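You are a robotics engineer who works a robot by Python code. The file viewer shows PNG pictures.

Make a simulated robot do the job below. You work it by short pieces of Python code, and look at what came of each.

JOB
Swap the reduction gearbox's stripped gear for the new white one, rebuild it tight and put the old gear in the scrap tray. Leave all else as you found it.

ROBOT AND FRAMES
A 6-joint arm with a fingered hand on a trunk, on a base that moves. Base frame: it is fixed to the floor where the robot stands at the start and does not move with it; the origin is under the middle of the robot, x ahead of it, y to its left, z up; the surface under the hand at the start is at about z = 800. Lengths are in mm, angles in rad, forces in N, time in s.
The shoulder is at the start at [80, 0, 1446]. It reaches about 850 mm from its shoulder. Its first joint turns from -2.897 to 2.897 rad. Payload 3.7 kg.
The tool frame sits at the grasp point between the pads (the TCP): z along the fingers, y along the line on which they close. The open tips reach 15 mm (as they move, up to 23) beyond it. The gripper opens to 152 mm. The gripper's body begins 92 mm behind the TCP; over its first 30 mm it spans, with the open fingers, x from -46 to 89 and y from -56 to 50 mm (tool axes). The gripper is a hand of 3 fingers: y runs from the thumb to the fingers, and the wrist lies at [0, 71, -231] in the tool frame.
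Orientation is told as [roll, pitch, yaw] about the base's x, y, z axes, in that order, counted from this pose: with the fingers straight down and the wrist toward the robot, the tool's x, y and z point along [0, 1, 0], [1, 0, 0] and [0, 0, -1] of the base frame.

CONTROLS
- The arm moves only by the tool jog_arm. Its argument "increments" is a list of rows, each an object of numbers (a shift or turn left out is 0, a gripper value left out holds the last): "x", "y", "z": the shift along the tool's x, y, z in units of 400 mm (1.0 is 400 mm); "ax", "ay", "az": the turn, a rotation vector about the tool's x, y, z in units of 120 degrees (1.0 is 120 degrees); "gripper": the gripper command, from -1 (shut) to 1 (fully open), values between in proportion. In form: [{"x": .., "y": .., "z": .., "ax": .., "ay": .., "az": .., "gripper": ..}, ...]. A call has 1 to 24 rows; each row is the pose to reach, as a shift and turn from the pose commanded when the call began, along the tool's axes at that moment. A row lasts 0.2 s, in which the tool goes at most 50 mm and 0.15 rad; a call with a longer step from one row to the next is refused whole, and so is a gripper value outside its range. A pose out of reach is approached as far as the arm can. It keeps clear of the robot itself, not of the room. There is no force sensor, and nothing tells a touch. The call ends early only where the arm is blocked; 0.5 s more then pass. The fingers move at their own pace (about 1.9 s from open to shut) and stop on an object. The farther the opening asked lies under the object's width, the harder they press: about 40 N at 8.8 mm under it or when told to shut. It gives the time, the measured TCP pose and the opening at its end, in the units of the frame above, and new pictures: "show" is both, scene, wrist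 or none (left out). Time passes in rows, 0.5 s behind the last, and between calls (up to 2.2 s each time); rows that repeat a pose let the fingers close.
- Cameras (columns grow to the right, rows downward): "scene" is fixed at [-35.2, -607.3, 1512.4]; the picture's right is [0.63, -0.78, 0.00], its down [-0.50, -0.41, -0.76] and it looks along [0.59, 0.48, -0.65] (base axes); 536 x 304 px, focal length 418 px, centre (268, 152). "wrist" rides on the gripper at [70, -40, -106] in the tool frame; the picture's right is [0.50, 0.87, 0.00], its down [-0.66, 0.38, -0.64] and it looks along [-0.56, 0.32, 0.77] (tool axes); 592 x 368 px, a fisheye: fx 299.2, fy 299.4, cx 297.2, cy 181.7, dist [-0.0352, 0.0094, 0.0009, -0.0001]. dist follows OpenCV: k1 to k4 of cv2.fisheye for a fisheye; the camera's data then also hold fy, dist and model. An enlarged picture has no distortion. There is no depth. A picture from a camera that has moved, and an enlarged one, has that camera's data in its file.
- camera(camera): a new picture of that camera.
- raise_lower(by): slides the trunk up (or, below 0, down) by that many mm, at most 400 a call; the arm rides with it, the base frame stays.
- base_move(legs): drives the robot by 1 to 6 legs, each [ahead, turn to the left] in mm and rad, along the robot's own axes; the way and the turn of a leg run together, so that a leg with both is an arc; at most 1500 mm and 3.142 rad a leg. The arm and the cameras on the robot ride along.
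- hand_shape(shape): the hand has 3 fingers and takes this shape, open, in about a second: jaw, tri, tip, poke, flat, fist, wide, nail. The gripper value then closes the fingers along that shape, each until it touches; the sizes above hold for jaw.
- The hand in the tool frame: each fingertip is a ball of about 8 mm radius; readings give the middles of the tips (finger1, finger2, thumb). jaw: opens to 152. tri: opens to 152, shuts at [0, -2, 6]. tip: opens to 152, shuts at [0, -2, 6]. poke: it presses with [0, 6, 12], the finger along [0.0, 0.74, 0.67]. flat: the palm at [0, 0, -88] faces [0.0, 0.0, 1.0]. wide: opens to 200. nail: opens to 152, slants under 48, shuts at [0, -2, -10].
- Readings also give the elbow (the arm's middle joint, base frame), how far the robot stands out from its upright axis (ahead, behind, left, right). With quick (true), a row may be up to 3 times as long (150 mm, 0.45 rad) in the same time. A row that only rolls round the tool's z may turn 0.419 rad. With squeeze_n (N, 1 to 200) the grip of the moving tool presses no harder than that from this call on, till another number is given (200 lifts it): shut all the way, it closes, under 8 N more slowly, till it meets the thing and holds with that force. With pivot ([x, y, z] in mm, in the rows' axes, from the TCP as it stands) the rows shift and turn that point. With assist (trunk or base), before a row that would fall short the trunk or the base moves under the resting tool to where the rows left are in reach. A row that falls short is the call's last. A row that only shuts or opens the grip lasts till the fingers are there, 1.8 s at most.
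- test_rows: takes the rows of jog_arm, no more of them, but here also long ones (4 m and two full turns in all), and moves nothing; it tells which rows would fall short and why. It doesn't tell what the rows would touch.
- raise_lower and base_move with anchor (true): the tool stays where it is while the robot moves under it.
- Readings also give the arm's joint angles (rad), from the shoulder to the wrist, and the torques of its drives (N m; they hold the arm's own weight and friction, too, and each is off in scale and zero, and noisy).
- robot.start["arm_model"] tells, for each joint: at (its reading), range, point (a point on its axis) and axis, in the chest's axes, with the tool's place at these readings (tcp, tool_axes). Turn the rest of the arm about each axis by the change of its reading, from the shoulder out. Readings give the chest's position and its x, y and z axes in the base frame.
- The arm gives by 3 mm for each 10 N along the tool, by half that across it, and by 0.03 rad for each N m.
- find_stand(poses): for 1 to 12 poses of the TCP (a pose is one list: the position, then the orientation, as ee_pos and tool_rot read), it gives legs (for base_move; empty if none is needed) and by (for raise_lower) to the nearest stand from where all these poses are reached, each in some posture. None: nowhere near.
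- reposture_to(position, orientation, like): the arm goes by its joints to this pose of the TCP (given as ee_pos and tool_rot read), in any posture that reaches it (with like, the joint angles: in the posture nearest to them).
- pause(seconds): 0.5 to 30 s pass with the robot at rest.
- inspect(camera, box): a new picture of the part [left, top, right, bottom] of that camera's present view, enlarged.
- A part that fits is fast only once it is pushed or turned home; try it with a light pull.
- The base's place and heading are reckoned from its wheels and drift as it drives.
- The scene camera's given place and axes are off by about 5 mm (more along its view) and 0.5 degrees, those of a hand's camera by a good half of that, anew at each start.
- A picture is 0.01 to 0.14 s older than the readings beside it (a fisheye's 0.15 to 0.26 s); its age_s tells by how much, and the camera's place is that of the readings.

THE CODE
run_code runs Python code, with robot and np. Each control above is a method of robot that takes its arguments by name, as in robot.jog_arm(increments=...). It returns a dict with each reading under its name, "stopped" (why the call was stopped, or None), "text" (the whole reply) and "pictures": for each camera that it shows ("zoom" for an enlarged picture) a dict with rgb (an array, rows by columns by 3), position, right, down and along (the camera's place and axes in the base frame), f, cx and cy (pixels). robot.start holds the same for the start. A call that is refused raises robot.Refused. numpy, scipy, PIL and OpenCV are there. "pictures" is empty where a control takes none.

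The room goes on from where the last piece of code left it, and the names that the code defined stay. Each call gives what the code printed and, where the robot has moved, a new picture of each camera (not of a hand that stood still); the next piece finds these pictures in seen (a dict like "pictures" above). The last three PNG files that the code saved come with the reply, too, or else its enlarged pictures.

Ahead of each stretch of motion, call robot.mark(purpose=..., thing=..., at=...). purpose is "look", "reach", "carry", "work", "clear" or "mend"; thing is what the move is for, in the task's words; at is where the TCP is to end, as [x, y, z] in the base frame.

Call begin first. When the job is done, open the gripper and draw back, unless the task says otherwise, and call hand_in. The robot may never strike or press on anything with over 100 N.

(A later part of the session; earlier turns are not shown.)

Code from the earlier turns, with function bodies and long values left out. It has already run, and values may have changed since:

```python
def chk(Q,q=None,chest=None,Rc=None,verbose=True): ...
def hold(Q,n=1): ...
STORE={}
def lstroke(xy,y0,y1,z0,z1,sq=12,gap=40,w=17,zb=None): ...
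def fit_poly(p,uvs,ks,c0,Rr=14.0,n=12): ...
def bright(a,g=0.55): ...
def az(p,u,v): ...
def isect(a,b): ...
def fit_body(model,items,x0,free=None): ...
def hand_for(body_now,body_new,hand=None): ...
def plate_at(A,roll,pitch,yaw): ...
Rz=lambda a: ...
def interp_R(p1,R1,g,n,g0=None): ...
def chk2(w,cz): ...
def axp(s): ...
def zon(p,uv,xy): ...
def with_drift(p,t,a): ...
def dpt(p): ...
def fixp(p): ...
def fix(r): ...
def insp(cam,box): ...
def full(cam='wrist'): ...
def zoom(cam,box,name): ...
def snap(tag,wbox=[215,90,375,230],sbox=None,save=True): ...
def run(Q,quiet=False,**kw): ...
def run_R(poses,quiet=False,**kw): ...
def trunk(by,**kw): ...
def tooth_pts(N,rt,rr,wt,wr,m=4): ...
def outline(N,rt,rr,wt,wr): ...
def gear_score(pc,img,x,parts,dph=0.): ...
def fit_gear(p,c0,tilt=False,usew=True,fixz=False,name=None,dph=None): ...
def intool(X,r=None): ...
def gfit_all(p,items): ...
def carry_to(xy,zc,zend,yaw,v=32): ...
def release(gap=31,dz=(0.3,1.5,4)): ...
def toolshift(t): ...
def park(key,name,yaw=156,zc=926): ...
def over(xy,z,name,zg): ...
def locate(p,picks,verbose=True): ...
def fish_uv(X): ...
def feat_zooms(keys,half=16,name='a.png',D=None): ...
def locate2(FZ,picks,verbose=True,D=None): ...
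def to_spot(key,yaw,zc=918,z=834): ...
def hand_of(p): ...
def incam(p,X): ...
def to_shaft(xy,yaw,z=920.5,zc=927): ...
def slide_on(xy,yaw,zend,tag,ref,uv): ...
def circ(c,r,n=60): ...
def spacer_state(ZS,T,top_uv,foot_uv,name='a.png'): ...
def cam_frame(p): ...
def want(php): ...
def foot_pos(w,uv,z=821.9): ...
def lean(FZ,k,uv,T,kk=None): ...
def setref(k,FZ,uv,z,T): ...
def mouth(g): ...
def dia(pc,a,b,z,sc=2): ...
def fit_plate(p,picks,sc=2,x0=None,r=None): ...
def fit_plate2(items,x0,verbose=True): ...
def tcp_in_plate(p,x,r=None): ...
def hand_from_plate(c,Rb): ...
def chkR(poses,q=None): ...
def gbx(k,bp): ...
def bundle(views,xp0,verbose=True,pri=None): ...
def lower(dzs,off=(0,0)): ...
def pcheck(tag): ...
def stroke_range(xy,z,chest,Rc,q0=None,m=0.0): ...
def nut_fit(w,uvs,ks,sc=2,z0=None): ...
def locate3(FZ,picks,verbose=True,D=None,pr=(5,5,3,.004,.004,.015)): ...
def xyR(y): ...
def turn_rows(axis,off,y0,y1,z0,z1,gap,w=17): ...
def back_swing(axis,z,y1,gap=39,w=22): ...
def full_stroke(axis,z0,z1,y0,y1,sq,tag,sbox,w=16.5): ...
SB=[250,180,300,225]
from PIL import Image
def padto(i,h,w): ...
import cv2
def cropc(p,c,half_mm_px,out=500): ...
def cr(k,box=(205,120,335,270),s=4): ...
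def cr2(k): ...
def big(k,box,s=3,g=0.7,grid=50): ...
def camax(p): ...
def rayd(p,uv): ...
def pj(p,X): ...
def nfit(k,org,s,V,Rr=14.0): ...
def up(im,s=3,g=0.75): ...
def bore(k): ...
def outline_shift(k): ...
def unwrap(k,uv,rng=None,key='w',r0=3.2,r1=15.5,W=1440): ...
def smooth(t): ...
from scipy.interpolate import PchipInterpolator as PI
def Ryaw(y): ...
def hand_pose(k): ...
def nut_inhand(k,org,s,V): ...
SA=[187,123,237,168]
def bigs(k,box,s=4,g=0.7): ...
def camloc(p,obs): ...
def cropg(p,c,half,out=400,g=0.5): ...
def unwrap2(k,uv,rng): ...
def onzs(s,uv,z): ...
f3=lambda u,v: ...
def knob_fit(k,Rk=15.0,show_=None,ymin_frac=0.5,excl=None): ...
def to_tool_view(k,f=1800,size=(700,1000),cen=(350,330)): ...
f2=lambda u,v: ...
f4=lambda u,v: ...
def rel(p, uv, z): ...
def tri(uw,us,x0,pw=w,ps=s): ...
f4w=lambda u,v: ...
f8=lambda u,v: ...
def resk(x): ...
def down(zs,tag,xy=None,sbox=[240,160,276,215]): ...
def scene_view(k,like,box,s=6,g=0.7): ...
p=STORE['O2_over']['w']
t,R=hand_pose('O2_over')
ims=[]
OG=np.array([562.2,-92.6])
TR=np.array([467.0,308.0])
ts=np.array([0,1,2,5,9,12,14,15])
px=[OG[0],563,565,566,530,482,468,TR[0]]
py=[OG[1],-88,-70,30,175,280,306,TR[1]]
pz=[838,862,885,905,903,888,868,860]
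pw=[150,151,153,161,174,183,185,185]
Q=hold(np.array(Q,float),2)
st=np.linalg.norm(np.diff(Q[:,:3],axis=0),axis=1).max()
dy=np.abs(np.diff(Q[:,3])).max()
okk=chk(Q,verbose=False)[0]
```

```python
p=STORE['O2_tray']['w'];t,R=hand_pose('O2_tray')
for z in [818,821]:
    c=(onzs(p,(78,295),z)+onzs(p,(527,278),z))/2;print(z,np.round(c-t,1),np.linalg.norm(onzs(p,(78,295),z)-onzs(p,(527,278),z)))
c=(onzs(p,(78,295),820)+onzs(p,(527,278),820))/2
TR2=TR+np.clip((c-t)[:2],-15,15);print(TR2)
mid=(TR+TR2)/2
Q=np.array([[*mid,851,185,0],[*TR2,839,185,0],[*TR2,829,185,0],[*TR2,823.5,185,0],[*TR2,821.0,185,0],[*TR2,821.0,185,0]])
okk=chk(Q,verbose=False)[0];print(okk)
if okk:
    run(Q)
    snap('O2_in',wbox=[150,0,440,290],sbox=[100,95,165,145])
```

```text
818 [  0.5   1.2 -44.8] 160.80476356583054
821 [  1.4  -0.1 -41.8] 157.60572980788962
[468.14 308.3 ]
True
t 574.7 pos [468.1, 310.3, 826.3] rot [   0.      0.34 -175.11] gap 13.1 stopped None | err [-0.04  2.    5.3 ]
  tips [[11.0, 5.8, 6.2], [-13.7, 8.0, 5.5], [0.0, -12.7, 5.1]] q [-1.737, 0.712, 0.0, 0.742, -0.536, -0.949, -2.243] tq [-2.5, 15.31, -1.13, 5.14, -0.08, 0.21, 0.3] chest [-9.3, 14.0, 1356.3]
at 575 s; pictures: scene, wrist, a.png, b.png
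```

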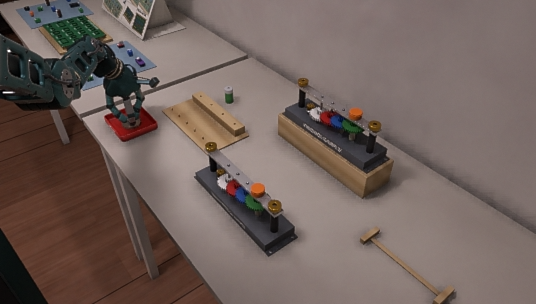

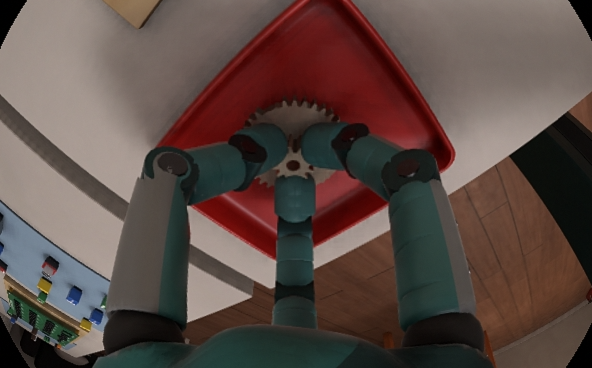

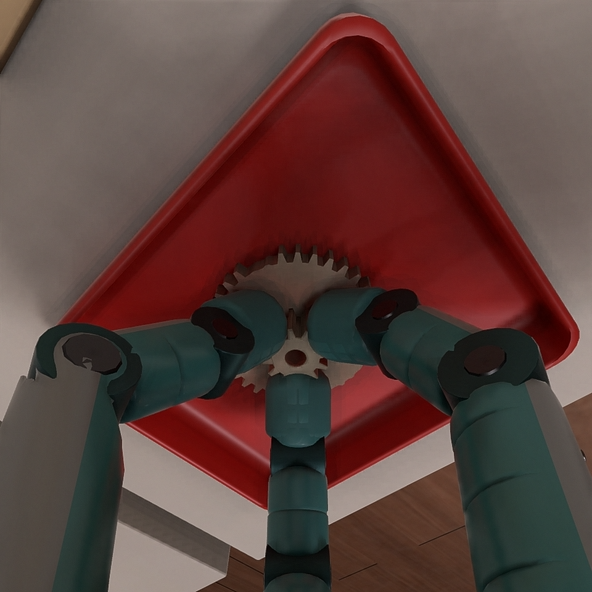

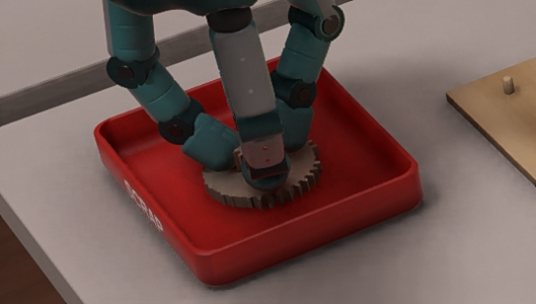

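```python
robot.mark(purpose="clear",thing="old stripped gear (let go and draw back)",at=[420,250,990])
Q=[[*TR2,822,185,26],[*TR2,823,185,26],[*TR2,834,185,26],[*TR2,856,185,30],[465,305,888,185,50],[455,293,925,185,70],[440,275,958,185,90],[427,259,981,185,100],[420,250,990,185,100],[420,250,990,185,100]]
Q=np.array(Q,float);okk=chk(Q,verbose=False)[0];print(okk,np.linalg.norm(np.diff(Q[:,:3],axis=0),axis=1).max())
if okk:
    run(Q)
    a=robot.inspect(camera='scene',box=[185,135,305,255])['pictures']['zoom']
    b=robot.inspect(camera='scene',box=[205,160,285,222])['pictures']['zoom']
    c=robot.inspect(camera='scene',box=[95,95,170,148])['pictures']['zoom']
    d=robot.inspect(camera='scene',box=[290,72,390,150])['pictures']['zoom']
    Image.fromarray(up(b['rgb'],3,0.8)).save('a.png')
    Image.fromarray(np.vstack([np.hstack([a['rgb'],c['rgb']]),np.hstack([d['rgb'],robot.start['pictures']['scene']['rgb']])])).save('b.png')
```

```text
True 40.47221268969612
t 577.9 pos [419.2, 249.9, 992.6] rot [   0.      0.34 -175.11] gap 99.0 stopped None | err [-0.8 -0.1  2.6]
  tips [[49.6, 28.4, 5.5], [-50.0, 29.3, 5.2], [-0.4, -57.4, 6.0]] q [-1.719, 0.543, 0.0, 1.726, -0.421, -1.674, -2.637] tq [-2.81, 14.62, -1.33, 5.11, -0.19, 0.32, 0.23] chest [-8.8, 14.3, 1356.2]
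at 578 s; pictures: scene, wrist, a.png, b.png
```

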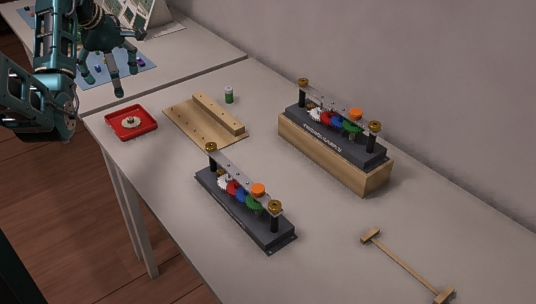

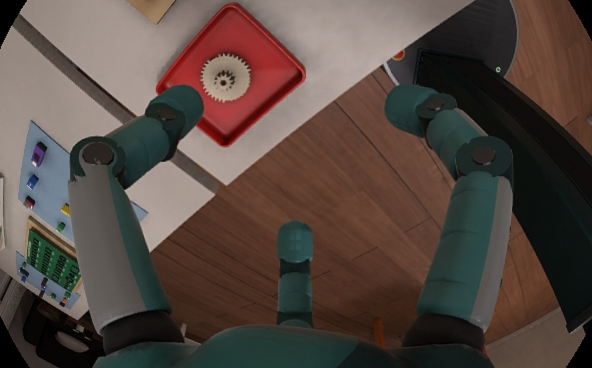

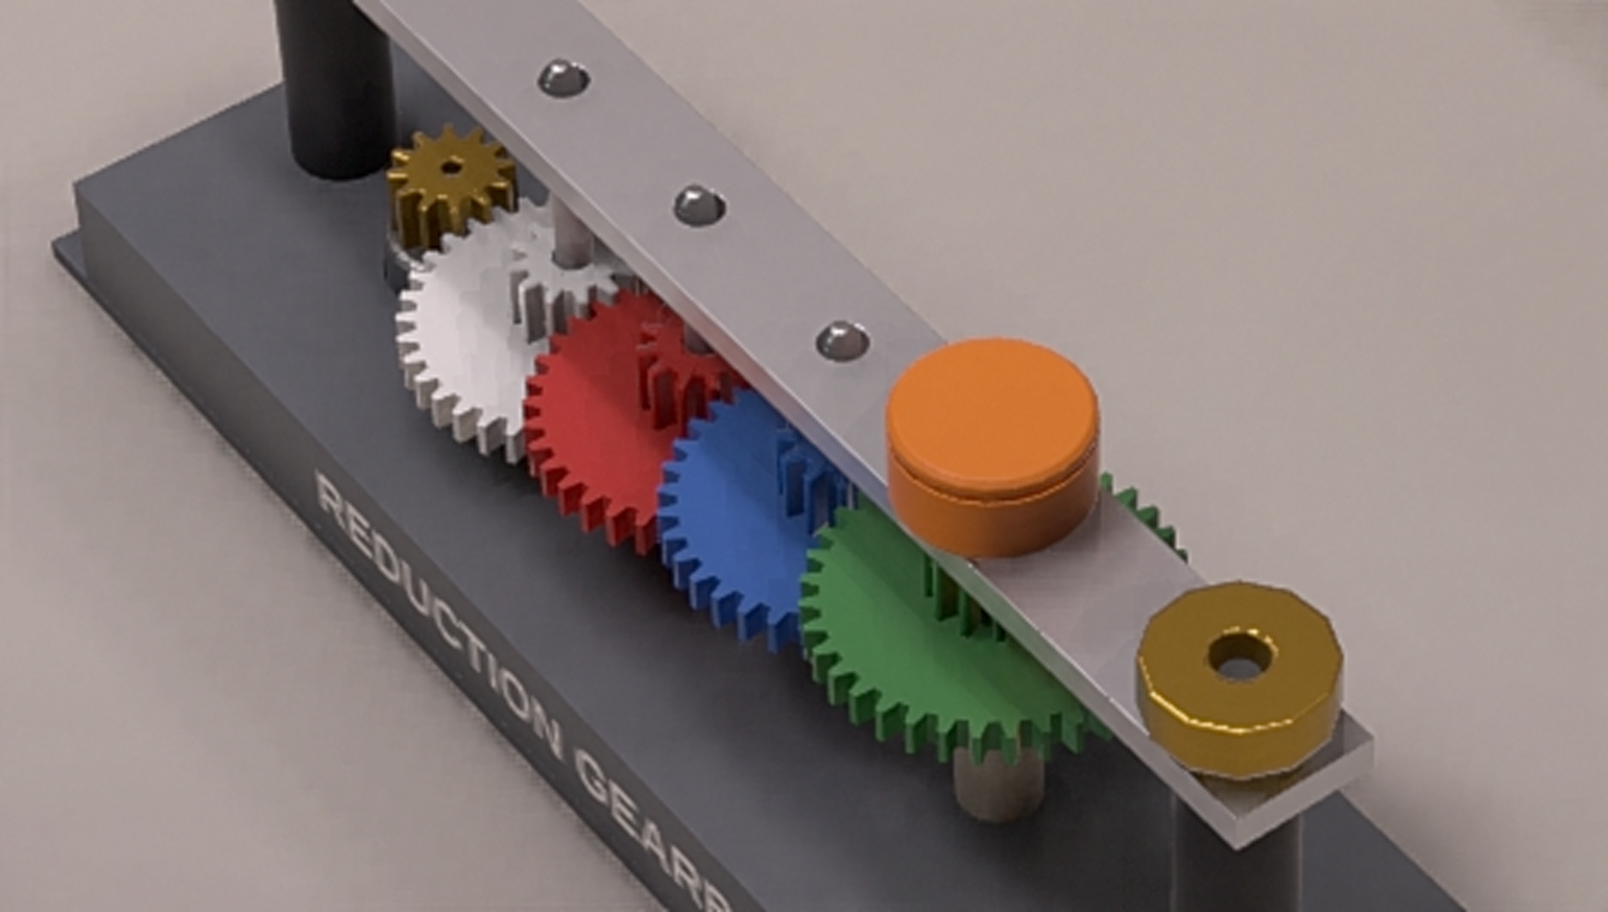

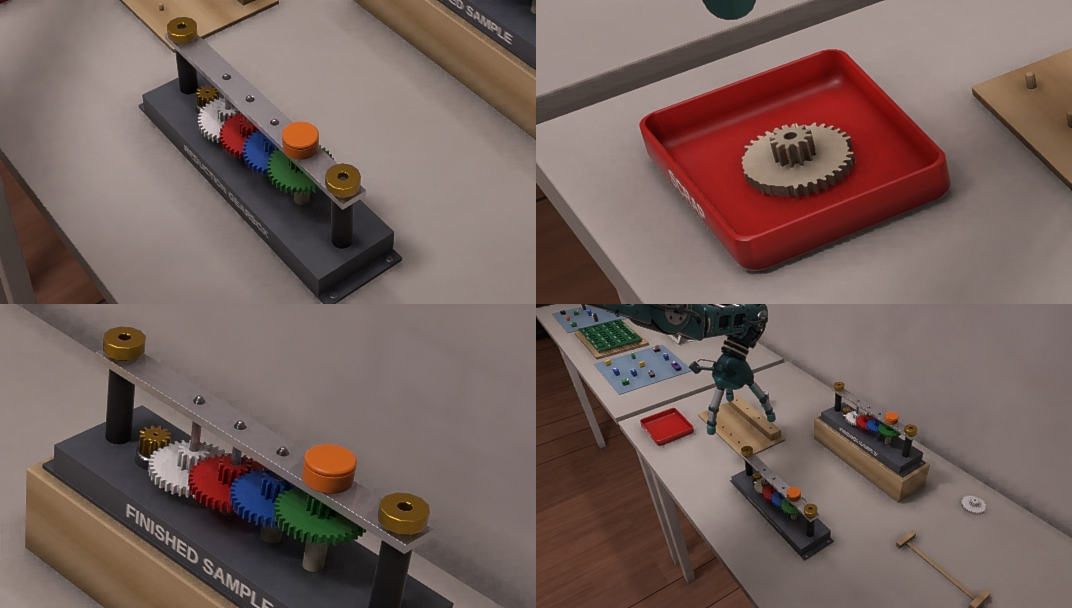

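```python
now=robot.camera(camera='scene')['pictures']['scene']['rgb'];st0=robot.start['pictures']['scene']['rgb']
df=np.clip(np.abs(now.astype(float)-st0.astype(float)).max(2)*4,0,255).astype(np.uint8)
Image.fromarray(np.hstack([cv2.resize(now,None,fx=1.5,fy=1.5),cv2.resize(np.dstack([df]*3),None,fx=1.5,fy=1.5)])).save('a.png')
STORE['endB']={'s':robot.inspect(camera='scene',box=SB)['pictures']['zoom']};STORE['endA']={'s':robot.inspect(camera='scene',box=SA)['pictures']['zoom']}
r1=np.hstack([cr(k,(205,120,335,240),4) for k in ['B0_grip','N1_s7f','endB']])
r2=np.hstack([cr(k,(200,105,330,225),4) for k in ['N2_s5h','N2_s6e','endA']])
Image.fromarray(np.vstack([r1,r2])).save('b.png')
```

```text
at 578 s; pictures: a.png, b.png
```

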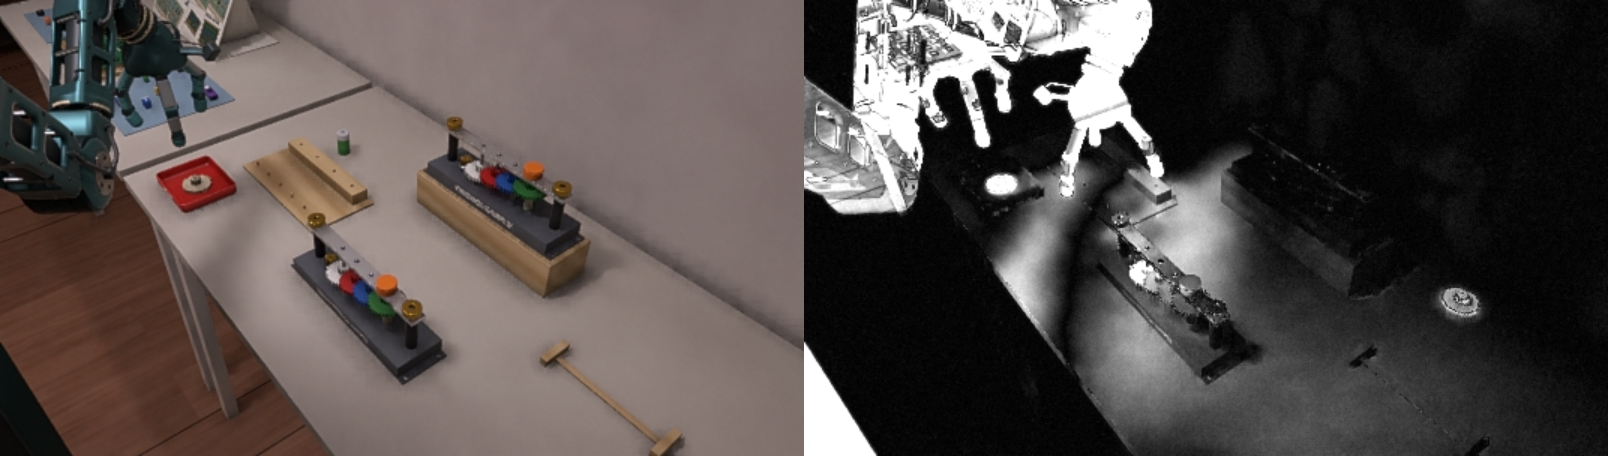

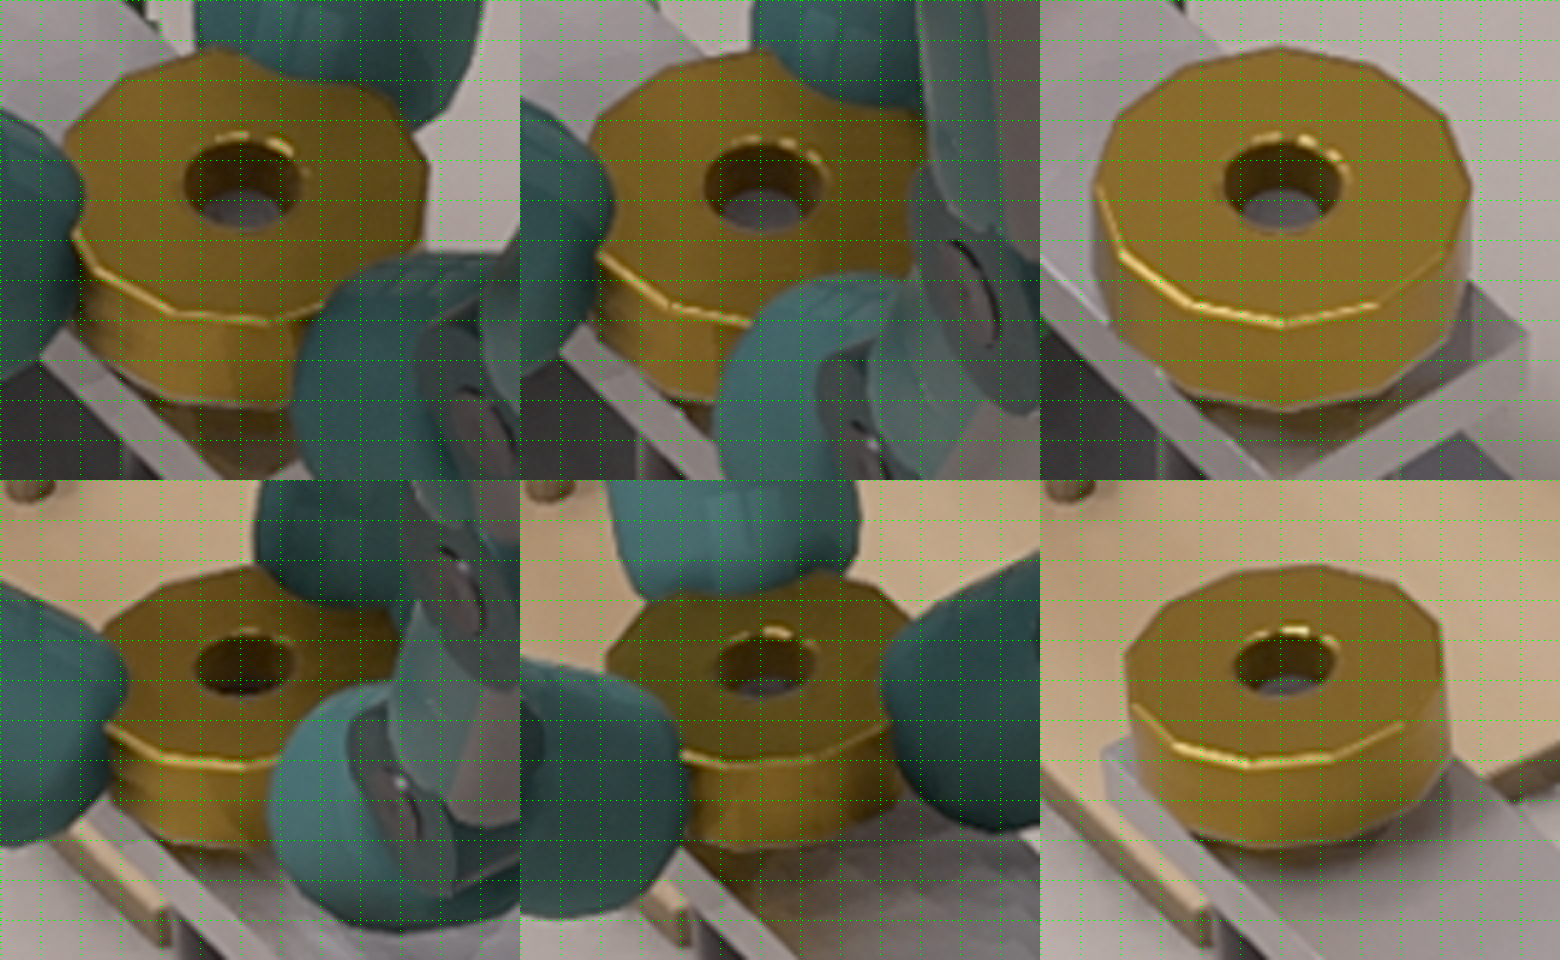

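Request:
hand_in()

```text
Handed in.
```

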